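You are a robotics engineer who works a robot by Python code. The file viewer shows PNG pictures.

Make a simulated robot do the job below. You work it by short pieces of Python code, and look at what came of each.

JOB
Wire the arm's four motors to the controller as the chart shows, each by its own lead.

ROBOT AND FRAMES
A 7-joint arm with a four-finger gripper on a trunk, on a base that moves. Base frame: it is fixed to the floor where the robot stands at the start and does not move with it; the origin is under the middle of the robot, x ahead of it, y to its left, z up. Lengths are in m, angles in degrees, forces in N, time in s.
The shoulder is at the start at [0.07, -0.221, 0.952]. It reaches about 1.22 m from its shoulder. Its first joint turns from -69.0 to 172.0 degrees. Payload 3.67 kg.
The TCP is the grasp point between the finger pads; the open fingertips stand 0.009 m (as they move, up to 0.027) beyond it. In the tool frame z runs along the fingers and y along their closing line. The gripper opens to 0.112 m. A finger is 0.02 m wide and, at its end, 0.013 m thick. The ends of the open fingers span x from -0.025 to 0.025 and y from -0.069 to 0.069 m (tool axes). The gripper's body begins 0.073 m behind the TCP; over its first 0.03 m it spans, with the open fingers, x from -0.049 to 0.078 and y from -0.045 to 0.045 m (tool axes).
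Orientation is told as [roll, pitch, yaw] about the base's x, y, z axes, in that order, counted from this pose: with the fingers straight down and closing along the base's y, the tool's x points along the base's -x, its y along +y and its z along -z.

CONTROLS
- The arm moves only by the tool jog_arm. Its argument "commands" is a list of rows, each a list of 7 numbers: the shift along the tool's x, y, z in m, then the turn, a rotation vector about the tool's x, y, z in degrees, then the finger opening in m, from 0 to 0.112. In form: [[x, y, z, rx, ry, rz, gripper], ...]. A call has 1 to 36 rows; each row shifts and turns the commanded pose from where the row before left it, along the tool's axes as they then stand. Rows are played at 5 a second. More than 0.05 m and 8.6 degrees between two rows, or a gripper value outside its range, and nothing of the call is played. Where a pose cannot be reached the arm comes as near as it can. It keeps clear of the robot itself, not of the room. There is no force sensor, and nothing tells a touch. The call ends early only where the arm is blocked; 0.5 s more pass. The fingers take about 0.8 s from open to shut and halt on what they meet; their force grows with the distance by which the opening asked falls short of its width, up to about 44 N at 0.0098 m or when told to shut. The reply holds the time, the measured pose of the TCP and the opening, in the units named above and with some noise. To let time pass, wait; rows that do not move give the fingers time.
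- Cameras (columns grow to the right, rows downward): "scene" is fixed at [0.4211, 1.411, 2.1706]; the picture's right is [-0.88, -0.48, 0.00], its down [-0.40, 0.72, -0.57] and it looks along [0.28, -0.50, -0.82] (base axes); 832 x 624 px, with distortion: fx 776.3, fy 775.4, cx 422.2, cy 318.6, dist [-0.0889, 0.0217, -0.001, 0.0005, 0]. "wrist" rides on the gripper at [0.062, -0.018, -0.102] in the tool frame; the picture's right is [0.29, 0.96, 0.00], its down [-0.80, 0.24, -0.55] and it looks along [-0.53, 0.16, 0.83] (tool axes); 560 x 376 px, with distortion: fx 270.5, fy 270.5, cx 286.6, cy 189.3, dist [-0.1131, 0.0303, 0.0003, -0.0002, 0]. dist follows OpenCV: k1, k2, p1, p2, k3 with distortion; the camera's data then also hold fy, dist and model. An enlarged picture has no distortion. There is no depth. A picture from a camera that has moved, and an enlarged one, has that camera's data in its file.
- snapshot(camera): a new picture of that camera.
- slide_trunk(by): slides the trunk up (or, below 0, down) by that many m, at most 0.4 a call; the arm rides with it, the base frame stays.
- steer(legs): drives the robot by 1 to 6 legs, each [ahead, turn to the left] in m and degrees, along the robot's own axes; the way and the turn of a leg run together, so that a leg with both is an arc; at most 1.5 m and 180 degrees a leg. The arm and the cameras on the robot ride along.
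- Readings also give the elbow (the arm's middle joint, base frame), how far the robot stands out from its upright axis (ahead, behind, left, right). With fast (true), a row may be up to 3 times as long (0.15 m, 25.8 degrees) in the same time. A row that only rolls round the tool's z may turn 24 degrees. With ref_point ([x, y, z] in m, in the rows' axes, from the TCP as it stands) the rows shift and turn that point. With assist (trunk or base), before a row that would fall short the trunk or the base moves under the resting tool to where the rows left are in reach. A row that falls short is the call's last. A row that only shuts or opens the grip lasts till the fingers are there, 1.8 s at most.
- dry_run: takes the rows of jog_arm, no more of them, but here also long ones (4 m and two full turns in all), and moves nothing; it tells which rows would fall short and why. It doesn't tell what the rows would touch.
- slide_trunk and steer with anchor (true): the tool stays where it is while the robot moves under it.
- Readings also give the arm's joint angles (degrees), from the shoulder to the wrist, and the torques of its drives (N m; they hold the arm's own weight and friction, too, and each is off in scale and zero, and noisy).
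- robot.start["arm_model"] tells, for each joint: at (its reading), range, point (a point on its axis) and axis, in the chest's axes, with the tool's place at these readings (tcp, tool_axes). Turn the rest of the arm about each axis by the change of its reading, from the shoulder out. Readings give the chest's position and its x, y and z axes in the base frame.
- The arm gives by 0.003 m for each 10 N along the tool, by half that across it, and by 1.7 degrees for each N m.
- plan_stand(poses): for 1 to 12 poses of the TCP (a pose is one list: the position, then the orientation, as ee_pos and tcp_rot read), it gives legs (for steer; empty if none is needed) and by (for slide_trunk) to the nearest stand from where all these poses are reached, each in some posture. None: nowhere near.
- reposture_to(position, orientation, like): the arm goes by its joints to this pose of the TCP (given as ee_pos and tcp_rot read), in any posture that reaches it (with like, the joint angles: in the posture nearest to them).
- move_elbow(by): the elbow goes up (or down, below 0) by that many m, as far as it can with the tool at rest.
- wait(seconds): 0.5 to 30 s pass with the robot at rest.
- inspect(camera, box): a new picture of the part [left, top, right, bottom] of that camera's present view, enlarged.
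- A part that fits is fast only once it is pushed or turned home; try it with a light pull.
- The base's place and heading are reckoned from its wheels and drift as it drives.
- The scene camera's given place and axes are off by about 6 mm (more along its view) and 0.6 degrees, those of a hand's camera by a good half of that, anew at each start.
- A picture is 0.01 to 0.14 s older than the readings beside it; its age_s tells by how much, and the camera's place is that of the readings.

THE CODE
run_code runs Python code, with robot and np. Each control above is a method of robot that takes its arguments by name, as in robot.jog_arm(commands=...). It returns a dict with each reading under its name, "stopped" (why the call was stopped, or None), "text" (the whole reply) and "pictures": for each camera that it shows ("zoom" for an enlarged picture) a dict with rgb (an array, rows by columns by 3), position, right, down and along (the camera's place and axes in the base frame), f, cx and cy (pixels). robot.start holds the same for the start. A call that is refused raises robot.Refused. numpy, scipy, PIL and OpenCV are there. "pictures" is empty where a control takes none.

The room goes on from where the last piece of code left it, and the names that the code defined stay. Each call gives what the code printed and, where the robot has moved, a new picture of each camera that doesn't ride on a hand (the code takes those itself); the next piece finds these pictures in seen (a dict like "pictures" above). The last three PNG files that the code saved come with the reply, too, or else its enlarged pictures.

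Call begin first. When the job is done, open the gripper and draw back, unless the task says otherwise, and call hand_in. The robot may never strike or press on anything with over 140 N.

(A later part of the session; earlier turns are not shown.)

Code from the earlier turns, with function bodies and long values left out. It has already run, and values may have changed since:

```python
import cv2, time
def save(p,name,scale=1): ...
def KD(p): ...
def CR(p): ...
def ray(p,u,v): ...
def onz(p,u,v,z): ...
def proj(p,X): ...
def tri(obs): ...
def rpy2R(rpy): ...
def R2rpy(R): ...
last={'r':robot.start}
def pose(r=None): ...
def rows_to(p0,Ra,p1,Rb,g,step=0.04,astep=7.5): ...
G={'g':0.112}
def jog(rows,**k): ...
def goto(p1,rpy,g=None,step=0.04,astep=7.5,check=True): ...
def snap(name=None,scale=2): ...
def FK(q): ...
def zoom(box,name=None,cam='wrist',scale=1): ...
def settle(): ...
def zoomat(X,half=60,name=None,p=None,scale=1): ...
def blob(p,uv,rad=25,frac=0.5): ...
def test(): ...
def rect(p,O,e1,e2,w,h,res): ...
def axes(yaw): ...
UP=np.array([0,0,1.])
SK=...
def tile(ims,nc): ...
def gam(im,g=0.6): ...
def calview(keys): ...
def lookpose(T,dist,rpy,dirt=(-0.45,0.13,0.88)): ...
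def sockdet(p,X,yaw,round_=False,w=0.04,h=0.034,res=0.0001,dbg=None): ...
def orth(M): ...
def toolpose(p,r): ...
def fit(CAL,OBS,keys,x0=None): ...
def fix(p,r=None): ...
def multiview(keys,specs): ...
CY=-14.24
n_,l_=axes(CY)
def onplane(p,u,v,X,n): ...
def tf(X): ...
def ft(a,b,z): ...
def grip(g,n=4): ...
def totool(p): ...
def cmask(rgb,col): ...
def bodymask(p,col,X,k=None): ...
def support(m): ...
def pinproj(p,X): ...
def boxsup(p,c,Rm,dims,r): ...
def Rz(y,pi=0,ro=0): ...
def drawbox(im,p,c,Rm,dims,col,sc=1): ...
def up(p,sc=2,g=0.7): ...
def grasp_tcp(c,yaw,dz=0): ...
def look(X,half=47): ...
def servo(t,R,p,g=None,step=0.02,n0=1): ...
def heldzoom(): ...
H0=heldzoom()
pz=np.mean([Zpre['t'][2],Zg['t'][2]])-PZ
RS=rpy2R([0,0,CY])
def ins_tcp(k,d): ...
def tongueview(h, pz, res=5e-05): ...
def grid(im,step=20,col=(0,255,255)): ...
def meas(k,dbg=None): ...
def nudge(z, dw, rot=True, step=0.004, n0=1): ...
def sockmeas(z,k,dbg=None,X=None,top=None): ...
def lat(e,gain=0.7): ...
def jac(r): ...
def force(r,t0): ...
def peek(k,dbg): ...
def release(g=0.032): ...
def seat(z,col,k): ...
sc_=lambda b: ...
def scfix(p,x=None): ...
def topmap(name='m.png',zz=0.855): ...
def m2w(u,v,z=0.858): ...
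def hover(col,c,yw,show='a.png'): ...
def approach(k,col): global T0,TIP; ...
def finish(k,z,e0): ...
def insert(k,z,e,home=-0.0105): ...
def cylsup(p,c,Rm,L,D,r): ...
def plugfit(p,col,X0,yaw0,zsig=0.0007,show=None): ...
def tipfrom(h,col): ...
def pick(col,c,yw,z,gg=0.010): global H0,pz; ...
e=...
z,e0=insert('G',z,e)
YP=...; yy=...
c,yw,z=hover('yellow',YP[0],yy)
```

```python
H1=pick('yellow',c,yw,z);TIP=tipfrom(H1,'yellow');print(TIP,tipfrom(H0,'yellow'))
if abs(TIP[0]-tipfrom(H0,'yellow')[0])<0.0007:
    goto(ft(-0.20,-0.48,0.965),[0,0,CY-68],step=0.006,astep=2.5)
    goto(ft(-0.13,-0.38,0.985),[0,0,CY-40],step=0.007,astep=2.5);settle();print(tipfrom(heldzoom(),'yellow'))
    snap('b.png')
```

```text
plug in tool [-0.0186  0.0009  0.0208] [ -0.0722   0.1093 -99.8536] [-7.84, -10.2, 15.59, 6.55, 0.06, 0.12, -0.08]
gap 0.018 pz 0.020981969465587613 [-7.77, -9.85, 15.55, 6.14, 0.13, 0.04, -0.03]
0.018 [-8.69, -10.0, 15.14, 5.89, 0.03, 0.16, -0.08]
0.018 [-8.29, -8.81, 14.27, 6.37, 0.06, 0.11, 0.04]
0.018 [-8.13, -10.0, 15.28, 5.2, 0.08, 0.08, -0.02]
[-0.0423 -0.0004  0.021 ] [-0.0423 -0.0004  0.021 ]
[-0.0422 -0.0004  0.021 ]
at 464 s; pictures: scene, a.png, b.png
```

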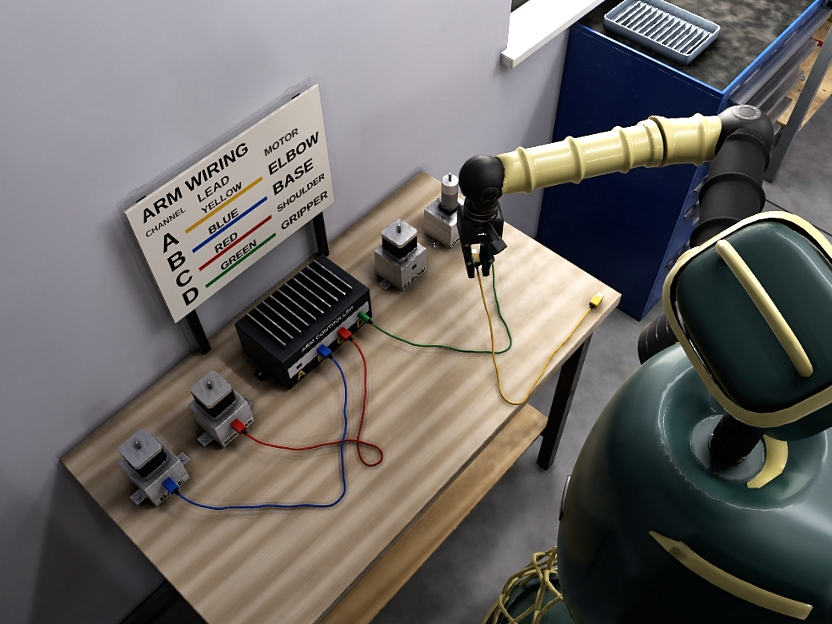

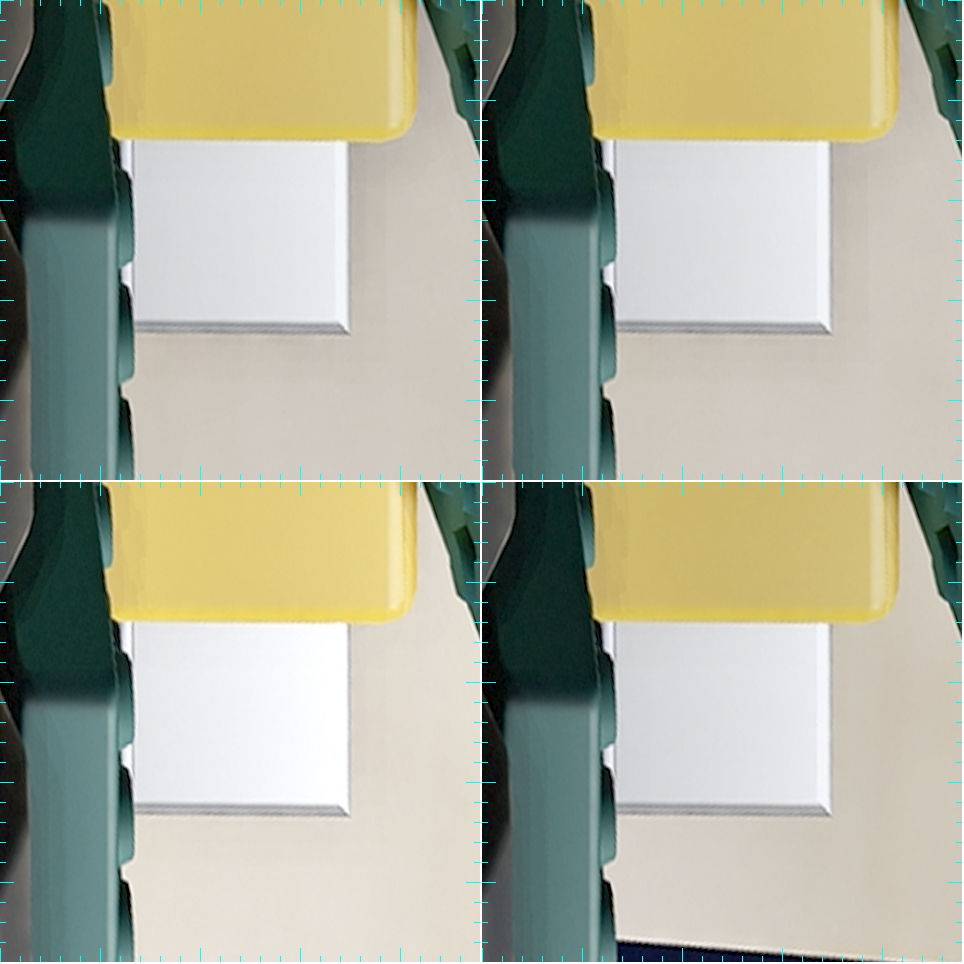

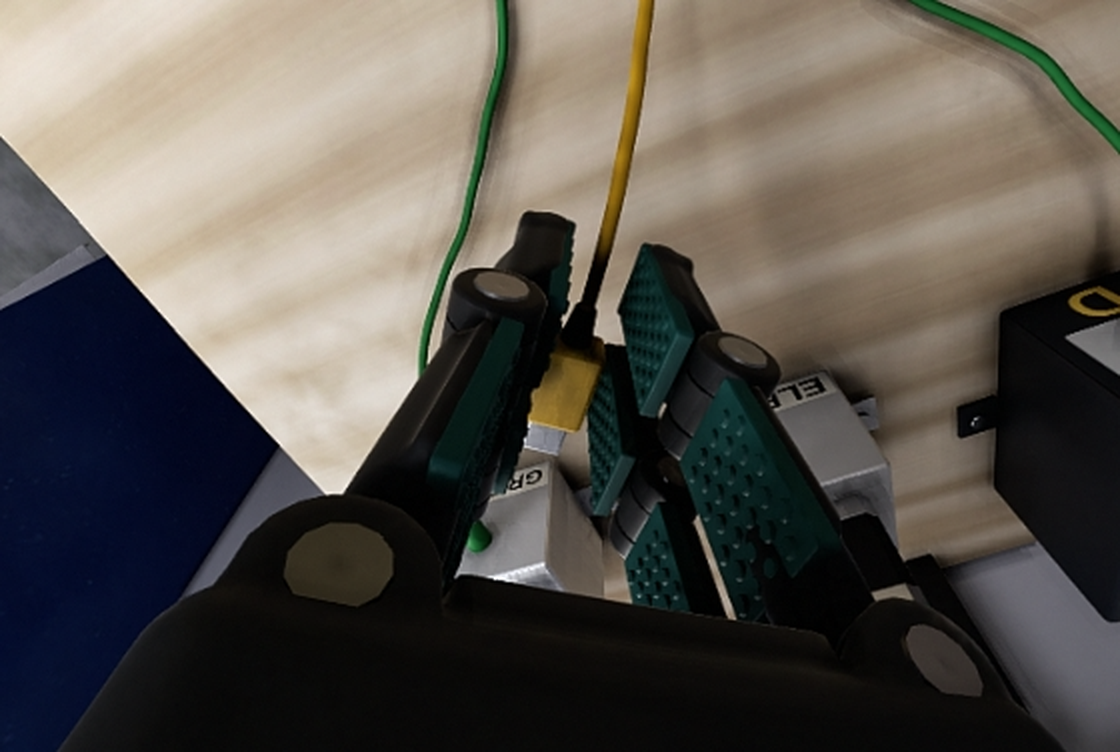

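```python
goto(ft(-0.075,-0.33,1.015),[0,0,CY-20],step=0.006,astep=2.5)
goto(ft(-0.07,-0.18,1.015),[0,0,CY],step=0.007,astep=2.5);settle();print(tipfrom(heldzoom(),'yellow'))
im=topmap()
```

```text
[-0.0423 -0.0004  0.021 ]
at 473 s; pictures: scene, m.png
```

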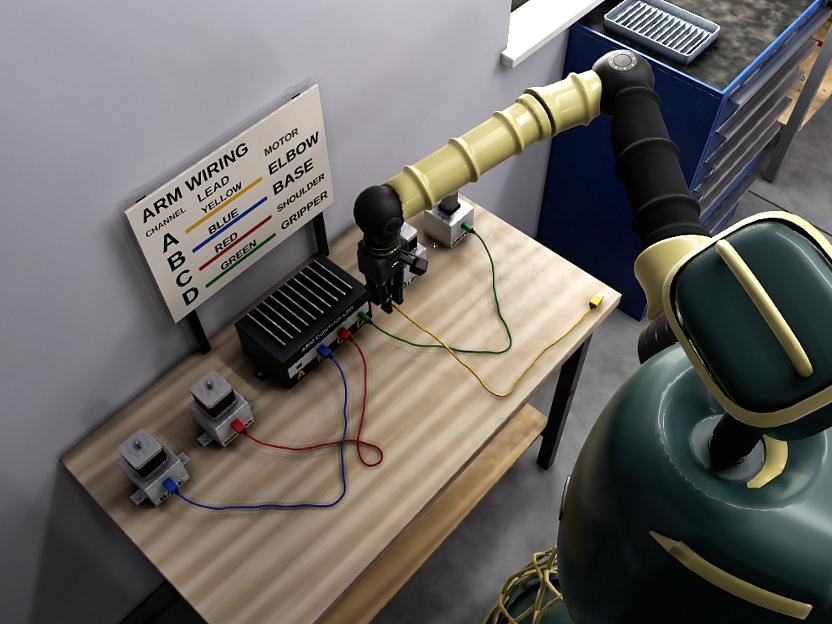

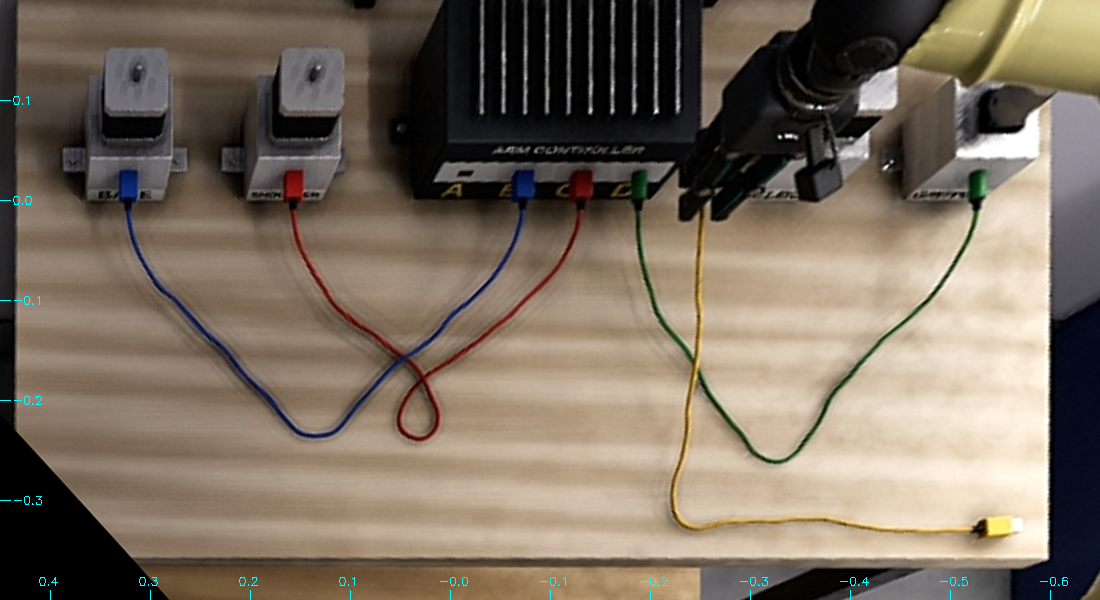

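```python
goto(ins_tcp('A',0.03)+0.06*UP,RS,step=0.006)
goto(ins_tcp('A',0.03)+0.005*UP,RS,step=0.008)
z,e=approach('A','yellow');p=snap('b.png')
```

```text
tip [-0.0423 -0.0004  0.021 ] [-0.0525 -0.0004  0.021 ]
PLUG MOVED
at 482 s; pictures: scene, a.png, b.png
```

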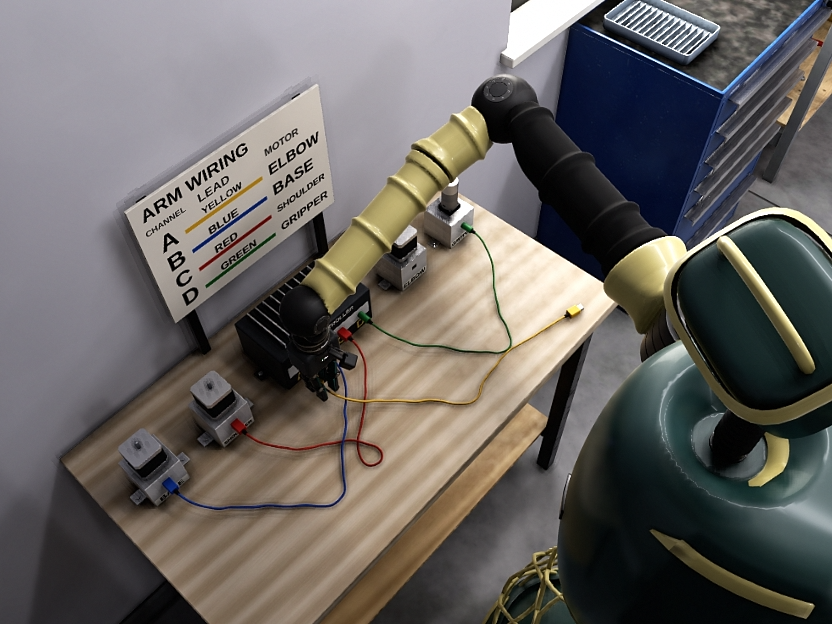

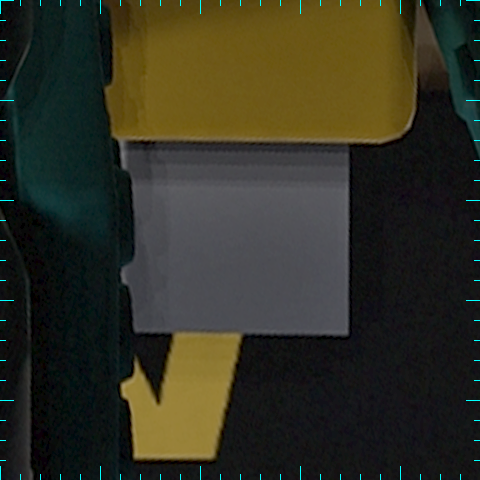

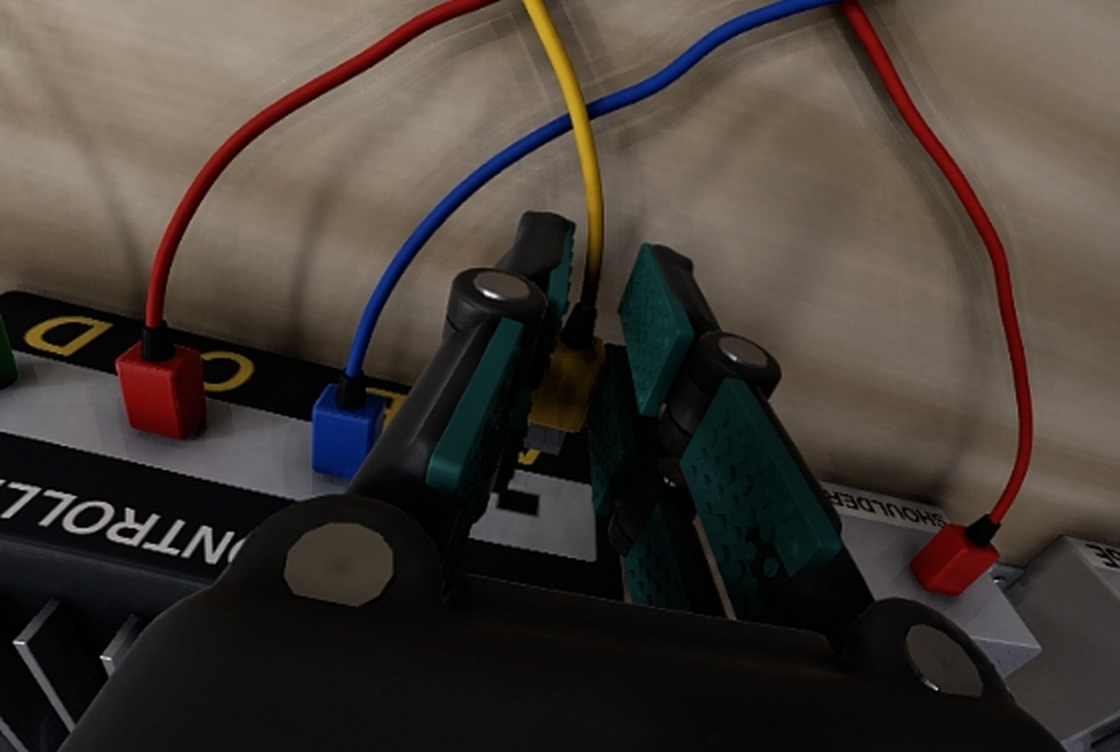

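```python
def boxtip(h,col):
    im=tongueview(h,pz);m=cmask(im,col)[:260,180:300]
    rows=np.array([np.nonzero(m[:,j])[0].max() for j in range(m.shape[1]) if m[:,j].any()])
    x=-0.037+0.012-(np.median(rows)+1)*0.00005
    return np.array([x-0.0104,-0.0004,pz])
z,e=approach('A','yellow')
if z is not None and e@n_<0.008 and np.linalg.norm(lat(e,1))<0.0015:
    z,e0=insert('A',z,e)
```

```text
tip [-0.0423 -0.0004  0.021 ] [-0.0423 -0.0004  0.021 ]
A vis d=24.9 lat=-0.89 up=-0.20 sc=0.97 | read d=25.5 lat=-1.88 up=0.22 | rpy [-0.1   0.23  0.03]
A vis d=16.7 lat=0.59 up=-0.88 sc=0.98 | read d=16.7 lat=0.08 up=-0.90 | rpy [ 0.27 -0.14  0.  ]
A vis d=12.2 lat=0.16 up=-0.28 sc=0.97 | read d=12.6 lat=0.11 up=0.07 | rpy [ 0.3  -0.12 -0.07]
A vis d=9.1 lat=-0.73 up=-1.16 sc=0.95 | read d=9.4 lat=-0.85 up=-0.96 | rpy [ 0.34 -0.18  0.05]
A vis d=5.3 lat=0.68 up=-0.39 sc=0.96 | read d=5.1 lat=0.74 up=-0.60 | rpy [ 0.35 -0.21 -0.03]
A vis d=4.7 lat=0.12 up=-0.06 sc=0.94 | read d=4.7 lat=-0.17 up=-0.07 | rpy [ 0.31 -0.27  0.06]
A read d=-0.4 lat=-0.48 up=-0.83 [ 0.24 -0.33 -0.1 ] F [ 1.9  1.6 -2.2] 0.018
A read d=-0.8 lat=0.00 up=-1.25 [ 0.15 -0.08 -0.13] F [ 2.8  0.6 -1.5] 0.018
A read d=-1.3 lat=-0.82 up=-0.14 [ 0.12 -0.31 -0.12] F [ 3.3  2.7 -1.9] 0.018
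A read d=-3.1 lat=-0.57 up=-1.33 [ 0.19 -0.1  -0.02] F [ 3.3  1.5 -1.8] 0.018
A read d=-5.3 lat=-0.71 up=-1.04 [ 0.18 -0.06 -0.09] F [ 6.   1.  -0.4] 0.018
A read d=-7.0 lat=0.69 up=-1.27 [ 0.18  0.14 -0.17] F [11.   2.9 -1.8] 0.018
A read d=-11.1 lat=-1.07 up=-1.36 [ 0.16  0.04 -0.04] F [ 9.4  3.  -0.4] 0.018
A read d=-11.0 lat=-0.88 up=-0.44 [ 0.06  0.4  -0.03] F [13.9  3.2 -0.6] 0.018
A read d=-11.0 lat=-0.37 up=-0.47 [0.01 0.69 0.06] F [20.7  3.3 -0.5] 0.018
at 499 s; pictures: scene, a.png, b.png
```

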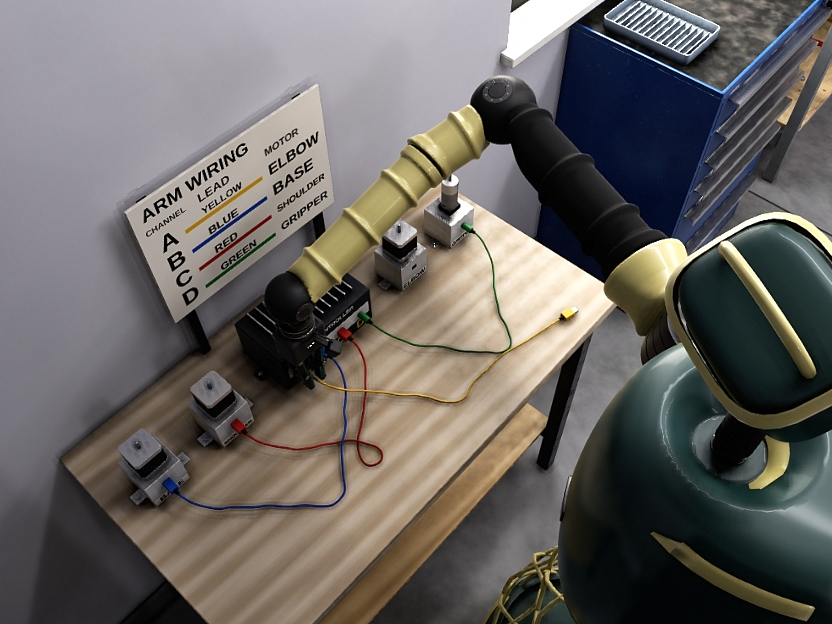

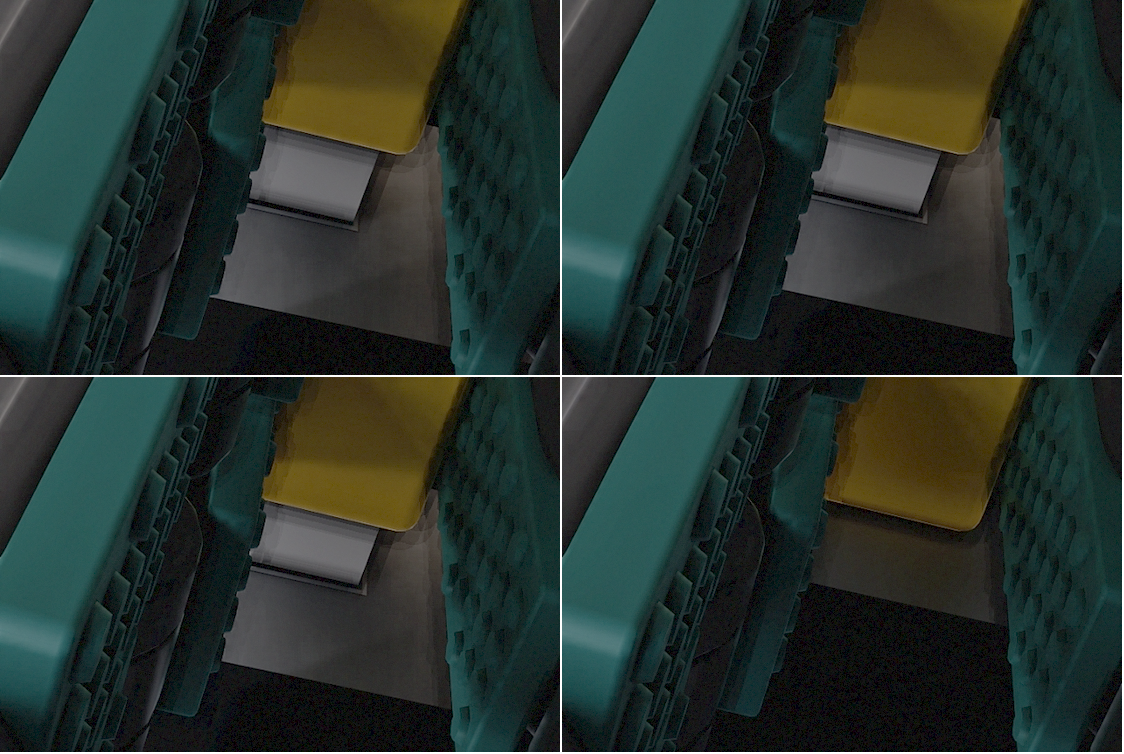

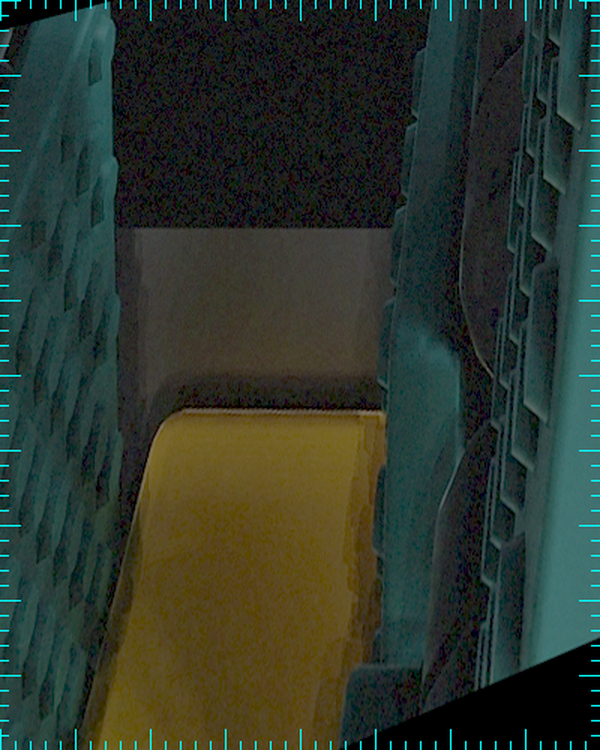

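```python
if finish('A',z,e0):
    release(0.032);settle()
    p,z=look(SK['A']-0.015*n_,70);save(up(z),'c.png')
    im=topmap()
```

```text
A read d=-10.8 lat=-0.49 up=-0.60 [ 0.06  0.31 -0.05] F [14.7  3.2 -1.9] 0.018
A read d=-11.2 lat=-0.92 up=-0.75 [0.14 0.   0.08] F [ 6.6  3.5 -1.1] 0.018
A read d=-11.0 lat=-0.39 up=-0.43 [ 0.25 -0.01  0.  ] F [ 5.   1.7 -2.2] 0.018
A read d=-11.6 lat=-0.30 up=-0.54 [ 0.2  -0.38  0.12] F [-3.   0.1 -1.1] 0.018
held under pull: True
A read d=-10.6 lat=-0.13 up=-0.35 [ 0.01  0.15 -0.07] F [13.   3.5 -3.5] 0.018
A read d=-11.0 lat=-0.35 up=-0.25 [-0.01 -0.17 -0.16] F [ 4.5  4.7 -3.7] 0.018
at 509 s; pictures: scene, c.png, m.png
```

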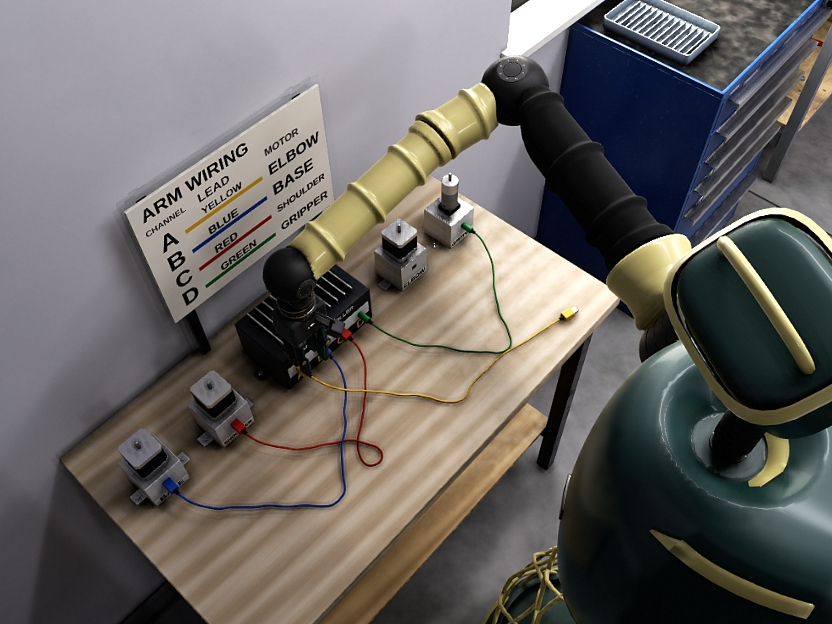

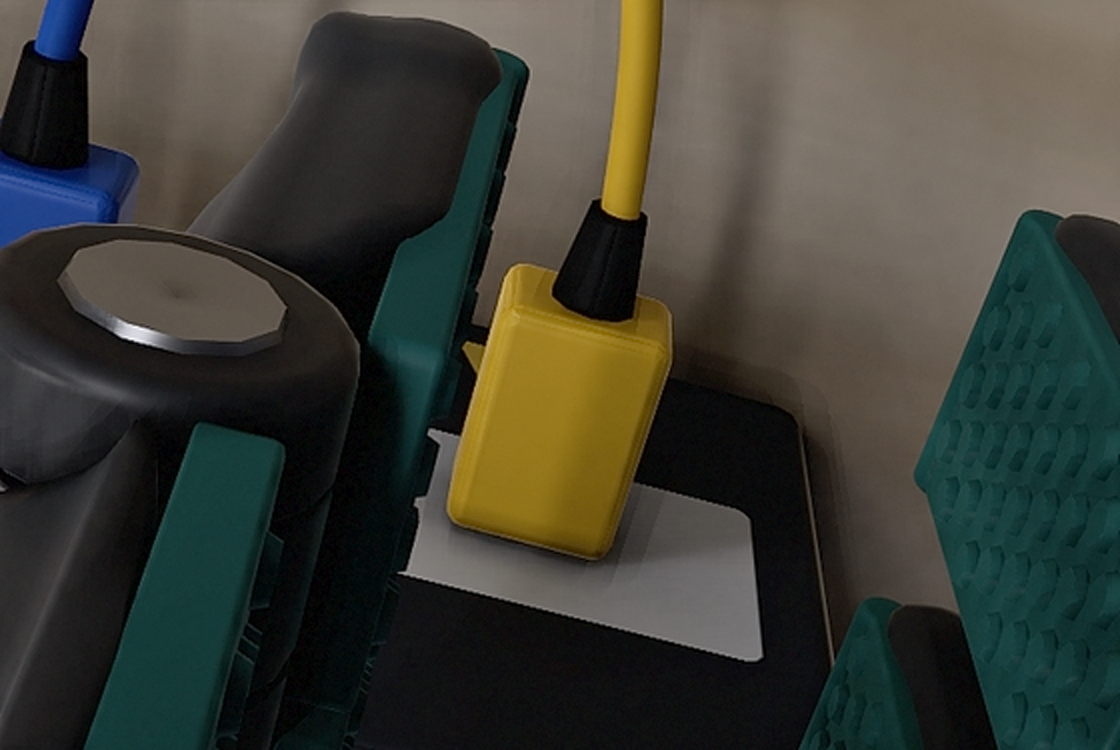

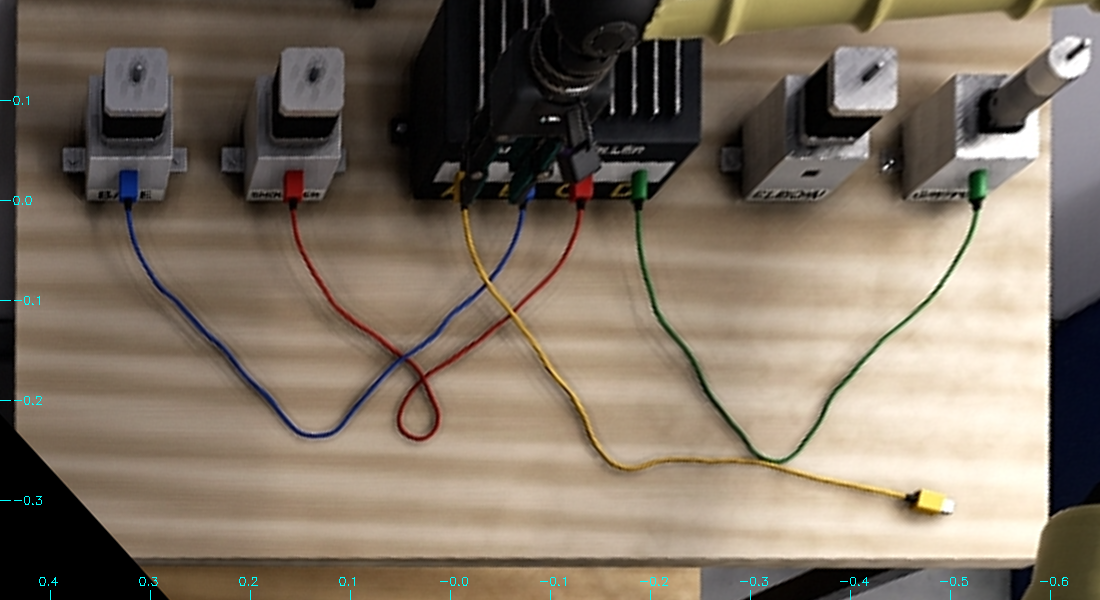

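```python
goto(ft(-0.15,-0.3,1.02),[0,0,CY-45])
X=m2w(930,502);yy=CY-102
p,R=pose();t1=grasp_tcp(X,yy,0.12);R1=rpy2R([0,0,yy])
rows=rows_to(p,R,t1,R1,0.034)+rows_to(t1,R1,grasp_tcp(X,yy,0),R1,0.034)
t=robot.dry_run(commands=rows)['text'];print(t)
if 'every row' not in t:
    r=robot.slide_trunk(by=0.1,anchor=True);last['r']=r
    t=robot.dry_run(commands=rows)['text'];print(t)
if 'every row' in t:
    c,yw,z=hover('yellow',X,yy);print(last['r']['text'])
```

```text
would fall short: row 7 (row 7: joint 4 at its end (1 is at the shoulder); short by 0.026 m and 7.0 degrees; another posture of the arm reaches the last pose; with assist the robot looks for a place from which the rows are in reach)
every row is in reach
[0.6123 0.4199 0.8581] -119.07 0.62
[105.1, 121.8, 42.6, 136.6, -121.7, -73.3, 153.3] [0.2296, 0.2065, 1.2907]
[0.6118 0.4196 0.8563] -118.59 0.66 [-0.0201 -0.0019  0.0576]
time_s: 517.3
ee_pos: [0.6217, 0.4348, 0.9143]
tcp_rot: [0.1, 0.0, -119.3]
finger_gap: 0.034
joint angles: [105.1, 121.8, 42.6, 136.6, -121.7, -73.3, 153.3]
joint torques: [-4.69, -9.2, 13.56, 7.89, 0.13, 0.08, -0.03]
elbow: [0.2296, 0.2065, 1.2907]
trunk travel left (down, up): [-0.831, 0.009]
robot x, y, heading: [0.2629, 0.9042, 11.1]
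stands out: [0.322, 0.28, 0.3, 0.77]
chest position: [0.2619, 0.9029, 1.3836]
chest axes: [[0.9814, 0.1921, -0.0001], [-0.1921, 0.9814, 0.0007], [0.0003, -0.0007, 1.0]]
at 517 s; pictures: scene, a.png, b.png
```

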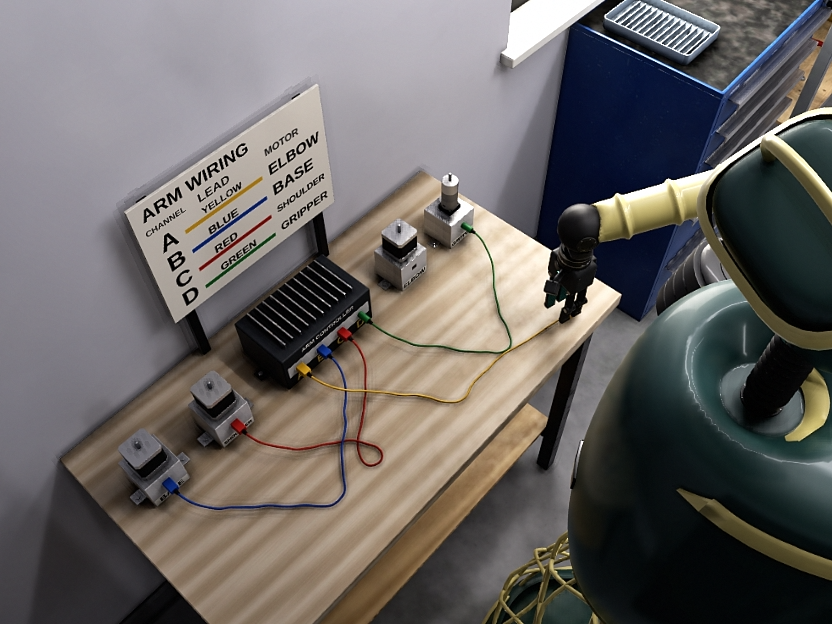

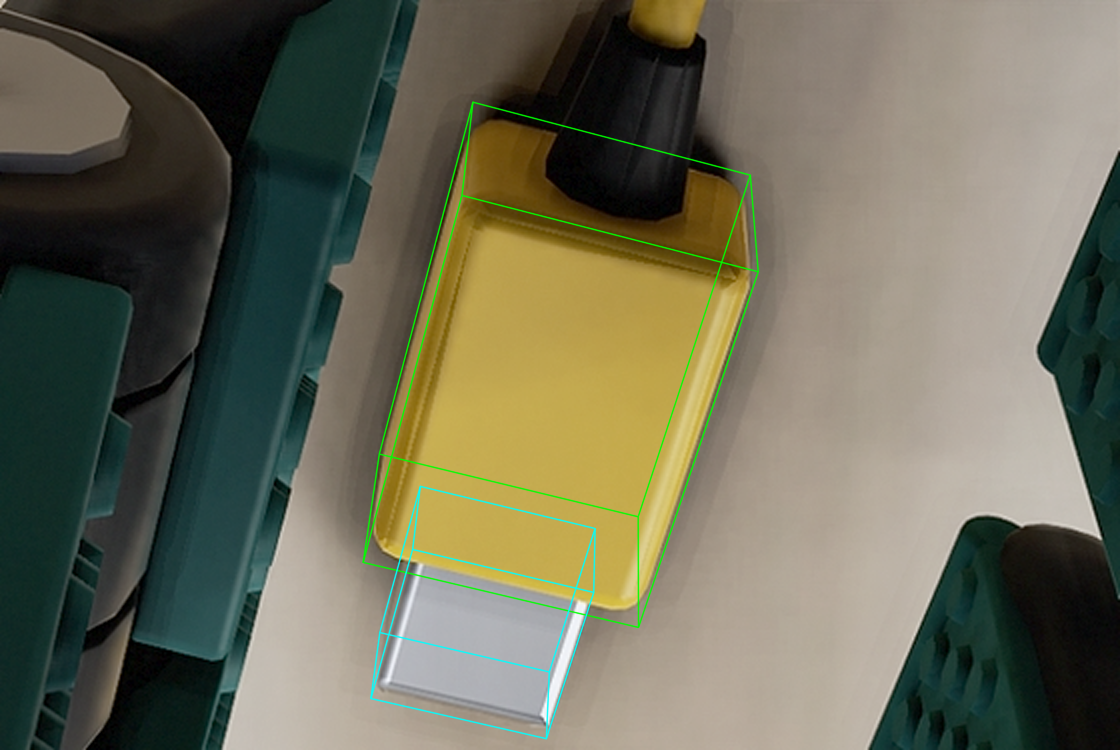

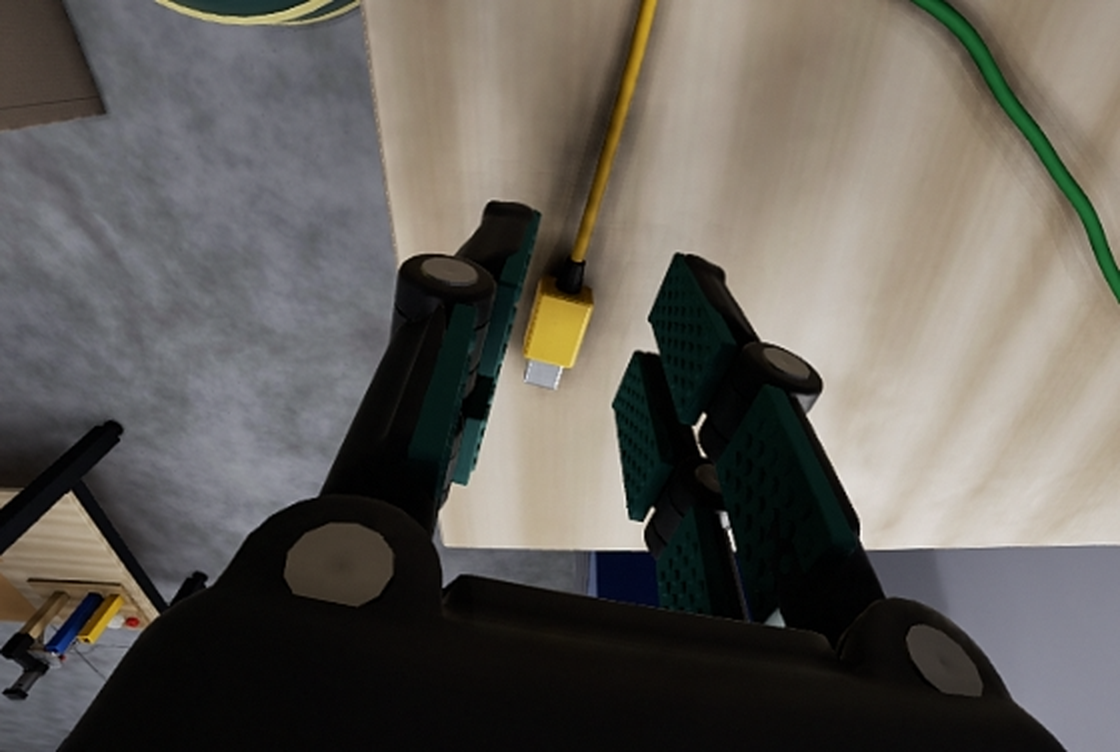

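```python
H1=pick('yellow',c,yw,z);TIP=tipfrom(H1,'yellow');print(TIP,tipfrom(H0,'yellow'))
if abs(TIP[0]-tipfrom(H0,'yellow')[0])<0.0007:
    ok=goto(ft(-0.21,-0.43,0.96),[0,0,CY-70],step=0.006,astep=2.5)
    if ok: ok=goto(ft(-0.12,-0.37,0.96),[0,0,CY-25],step=0.006,astep=2.5)
    if ok: ok=goto(ins_tcp('E',0.04)+0.003*UP,RS,step=0.006,astep=2.5)
    if ok:
        z,e=approach('E','yellow');p=snap('b.png')
```

```text
plug in tool [-0.0175 -0.0009  0.0203] [  -0.1798   -0.3275 -118.7324] [-4.66, -9.47, 13.23, 8.42, 0.12, 0.08, 0.02]
gap 0.0182 pz 0.020265543861332613 [-4.0, -9.86, 13.08, 8.36, 0.03, 0.11, -0.11]
0.0182 [-3.51, -9.65, 13.0, 8.55, -0.06, -0.02, 0.01]
0.0182 [-4.09, -8.96, 12.52, 8.95, -0.07, 0.03, -0.06]
0.0182 [-3.96, -9.16, 12.52, 8.83, 0.03, 0.03, -0.05]
[-0.0419 -0.0004  0.0203] [-0.0419 -0.0004  0.0203]
tip [-0.0419 -0.0004  0.0203] [-0.0419 -0.0004  0.0203]
E vis d=25.2 lat=1.81 up=-1.07 sc=0.98 | read d=25.0 lat=1.60 up=-1.28 | rpy [-0.09  0.13  0.  ]
E vis d=16.8 lat=-1.51 up=0.44 sc=0.99 | read d=17.0 lat=-1.07 up=0.62 | rpy [-0.05  0.1  -0.03]
E vis d=12.6 lat=0.30 up=-0.01 sc=0.97 | read d=12.8 lat=0.45 up=0.14 | rpy [-0.13  0.15  0.  ]
E vis d=8.7 lat=0.68 up=-0.07 sc=0.96 | read d=8.9 lat=0.82 up=0.11 | rpy [-0.09  0.12  0.09]
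E vis d=4.9 lat=-0.24 up=1.20 sc=0.92 | read d=5.1 lat=-0.39 up=1.40 | rpy [-0.07  0.2   0.04]
at 544 s; pictures: scene, a.png, b.png
```

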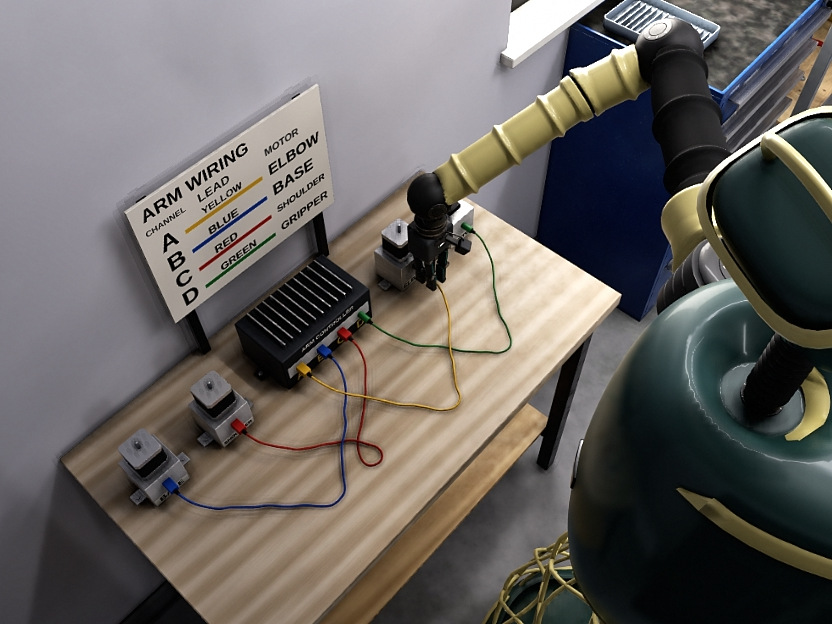

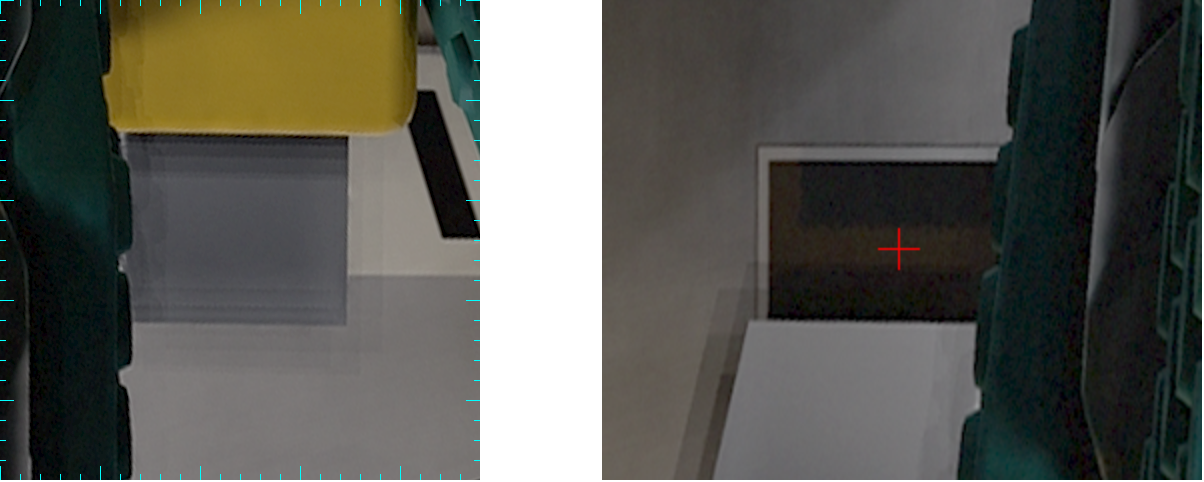

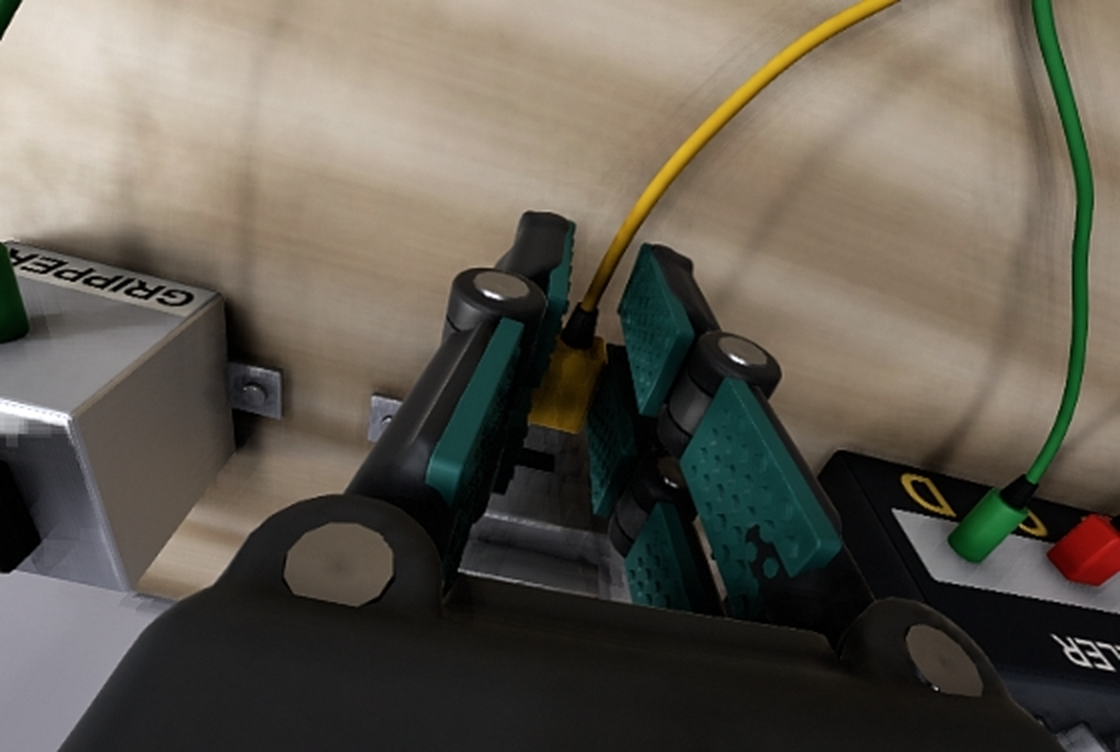

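```python
z,e0=insert('E',z,e)
```

```text
E vis d=4.6 lat=-0.43 up=-0.30 sc=0.91 | read d=4.0 lat=-0.79 up=-0.82 | rpy [-0.11  0.1   0.04]
E read d=0.9 lat=-0.38 up=-0.83 [-0.01  0.14  0.07] F [ 0.3 -0.3 -0.2] 0.018
E read d=-0.7 lat=-0.61 up=0.16 [-0.07  0.    0.04] F [ 0.6 -0.4 -0.3] 0.018
E read d=-1.7 lat=0.31 up=0.25 [-0.17  0.34 -0.05] F [3.  1.2 0.6] 0.018
E read d=-4.8 lat=-0.19 up=0.09 [-0.05  0.31  0.04] F [ 2.9 -0.5  0.9] 0.018
E read d=-6.1 lat=-0.01 up=-0.67 [-0.1   0.34  0.02] F [ 6.   0.1 -0.8] 0.018
E read d=-8.3 lat=0.04 up=0.19 [-0.08  0.43  0.1 ] F [10.7 -0.2 -2.2] 0.018
E read d=-9.7 lat=0.27 up=-0.40 [-0.16  0.43 -0.  ] F [ 8.9  1.1 -1.3] 0.018
E read d=-11.4 lat=-0.45 up=0.63 [-0.17  0.73  0.11] F [11.6  0.4 -0.8] 0.018
E read d=-11.5 lat=-0.42 up=0.68 [-0.19  0.65  0.08] F [13.2  1.  -0.6] 0.018
E read d=-11.6 lat=-0.39 up=0.69 [-0.14  0.83  0.15] F [18.8 -0.8 -1.1] 0.018
at 555 s; pictures: scene, a.png, b.png
```

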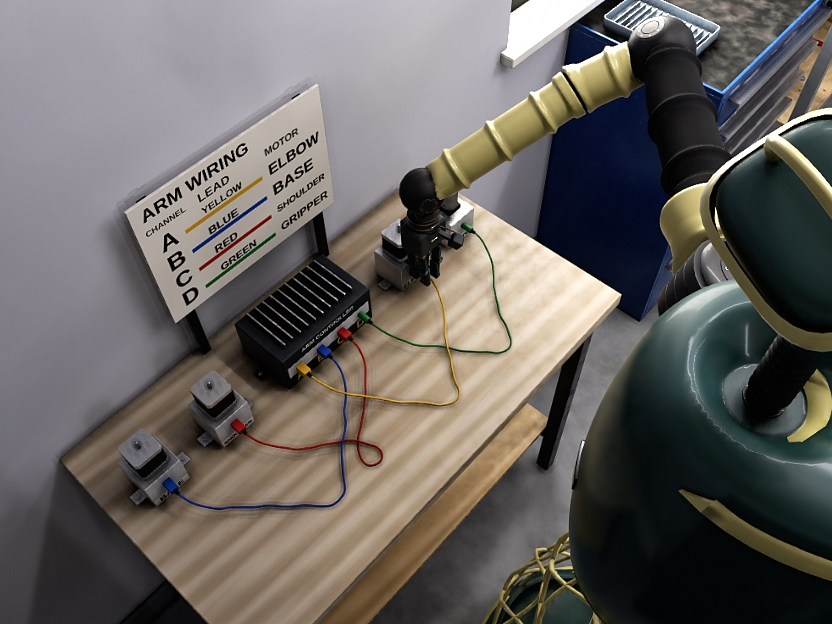

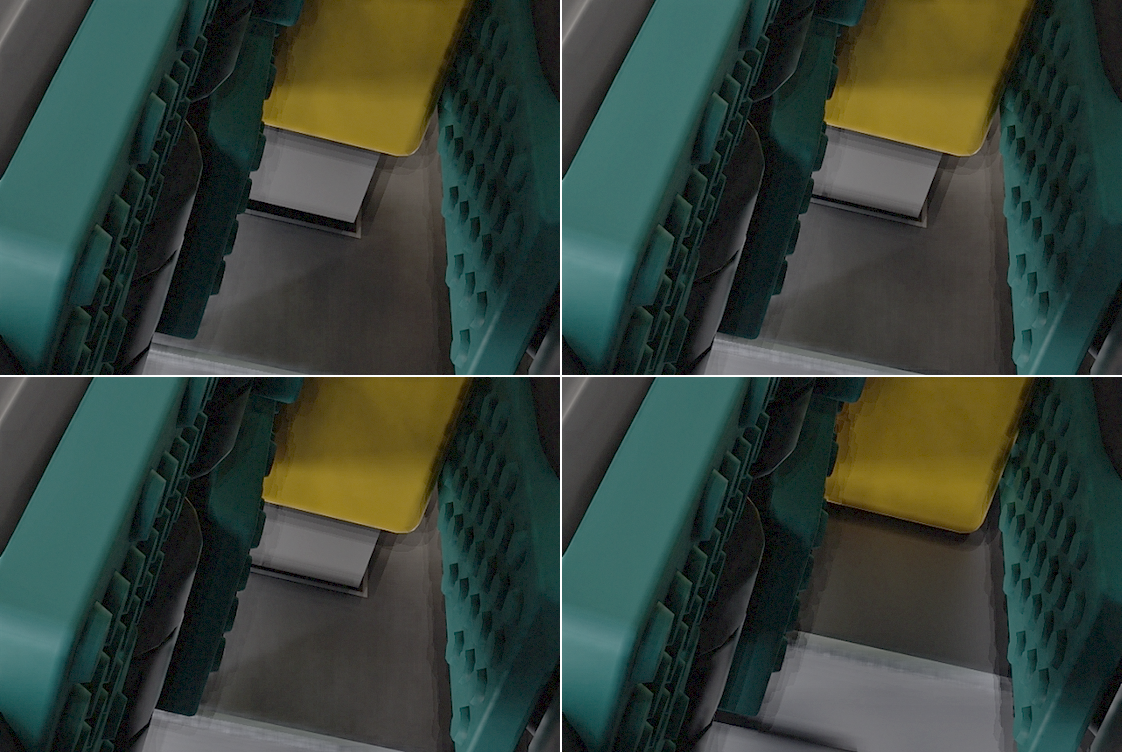

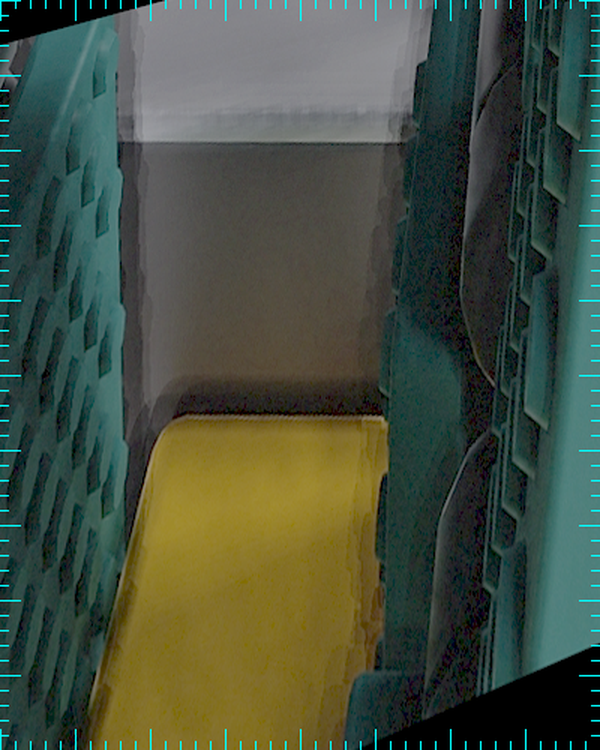

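```python
if finish('E',z,e0):
    release(0.032);settle()
    goto(ft(-0.07,-0.334,1.09),RS)
    G['g']=0.112
    FV={}
    for b,ks in ((-0.41,'EG'),(-0.07,'ABCD'),(0.26,'SZ')):
        if goto(ft(0.02,b,1.09),RS) is None: continue
        settle();p=fix(snap())
        for k in ks: FV[k]=fix(zoomat(SK[k]-0.013*n_,47,p=p))
    ims=[]
    for k in 'ZSABCDEG':
        if k in FV:
            im=gam(rect(FV[k],SK[k]-0.013*n_+0.003*UP,-l_,-n_,0.045,0.06,0.00016),0.6).copy();cv2.putText(im,{'Z':'BASE','S':'SHOULDER','E':'ELBOW','G':'GRIPPER'}.get(k,k),(5,20),0,0.6,(0,255,255),1);ims.append(im)
    save(tile(ims,4),'a.png')
```

```text
E read d=-11.4 lat=-0.28 up=0.53 [-0.18  0.45  0.14] F [11.1 -0.8  0.7] 0.018
E read d=-11.6 lat=-0.09 up=-0.11 [-0.07  0.31  0.17] F [ 3.8  0.2 -0.1] 0.018
E read d=-11.0 lat=-0.33 up=0.31 [-0.05  0.25  0.11] F [ 0.  -0.1  2.8] 0.018
E read d=-12.1 lat=-0.15 up=0.28 [-0.11  0.14 -0.  ] F [-4.   0.5  3. ] 0.018
held under pull: True
E read d=-11.7 lat=-0.29 up=0.02 [-0.06  0.49  0.04] F [11.6  0.4 -0.1] 0.018
E read d=-11.5 lat=-0.17 up=0.21 [ 0.01  0.18 -0.11] F [6.  2.9 0.5] 0.018
at 574 s; pictures: scene, a.png
```

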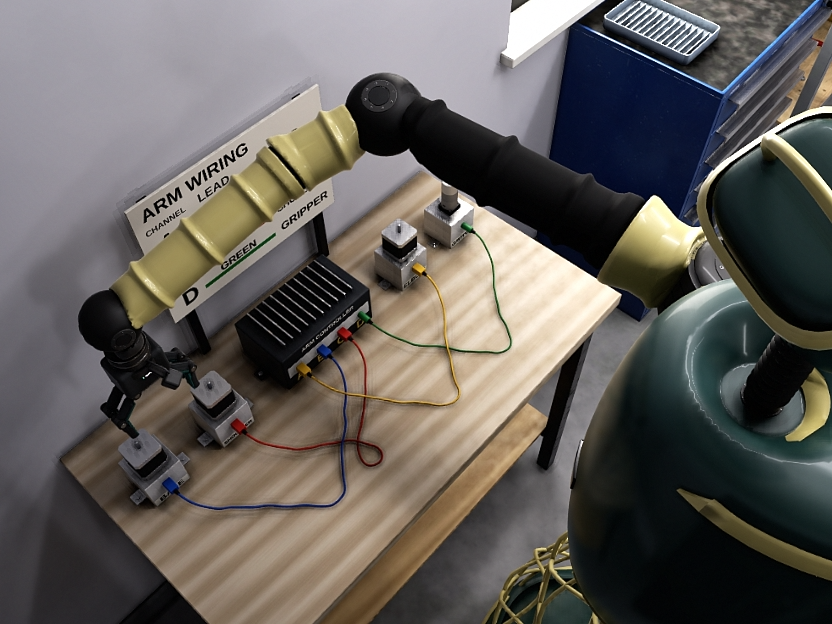

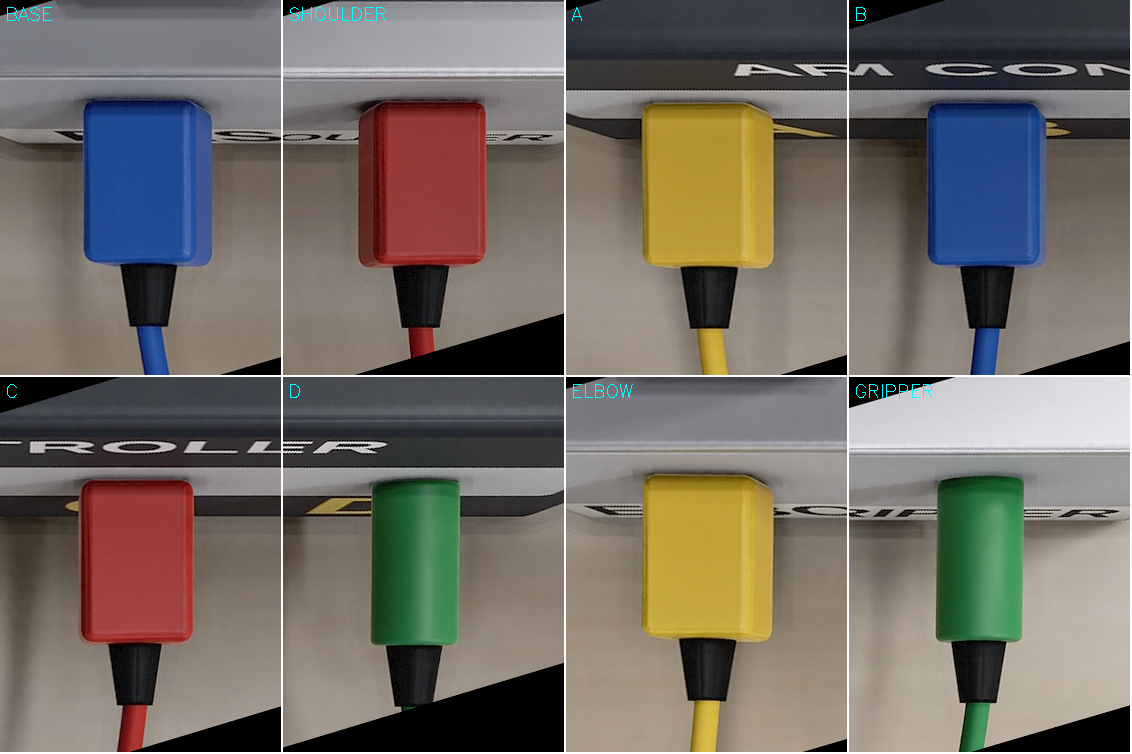

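```python
goto(ft(-0.15,0.15,1.15),RS,g=0.112)
goto(ft(-0.15,-0.35,1.2),RS)
r=robot.wait(seconds=4);last['r']=r;print(r['text'])
im=topmap()
save(robot.inspect(camera='scene',box=[100,70,560,530])['pictures']['zoom'],'c.png')
```

```text
time_s: 583.7
ee_pos: [0.7974, 0.503, 1.1981]
tcp_rot: [0.1, -0.5, -13.9]
finger_gap: 0.112
joint angles: [132.5, 99.5, 56.5, 132.9, -89.2, -100.4, 60.4]
joint torques: [12.76, -24.36, 16.45, -0.5, 0.01, 0.07, 0.07]
elbow: [0.4463, 0.1849, 1.33]
trunk travel left (down, up): [-0.827, 0.013]
robot x, y, heading: [0.2629, 0.9041, 11.1]
stands out: [0.507, 0.28, 0.3, 0.826]
chest position: [0.2618, 0.9027, 1.3828]
chest axes: [[0.9814, 0.192, -0.0001], [-0.192, 0.9814, 0.0007], [0.0002, -0.0007, 1.0]]
at 584 s; pictures: scene, m.png, c.png
```

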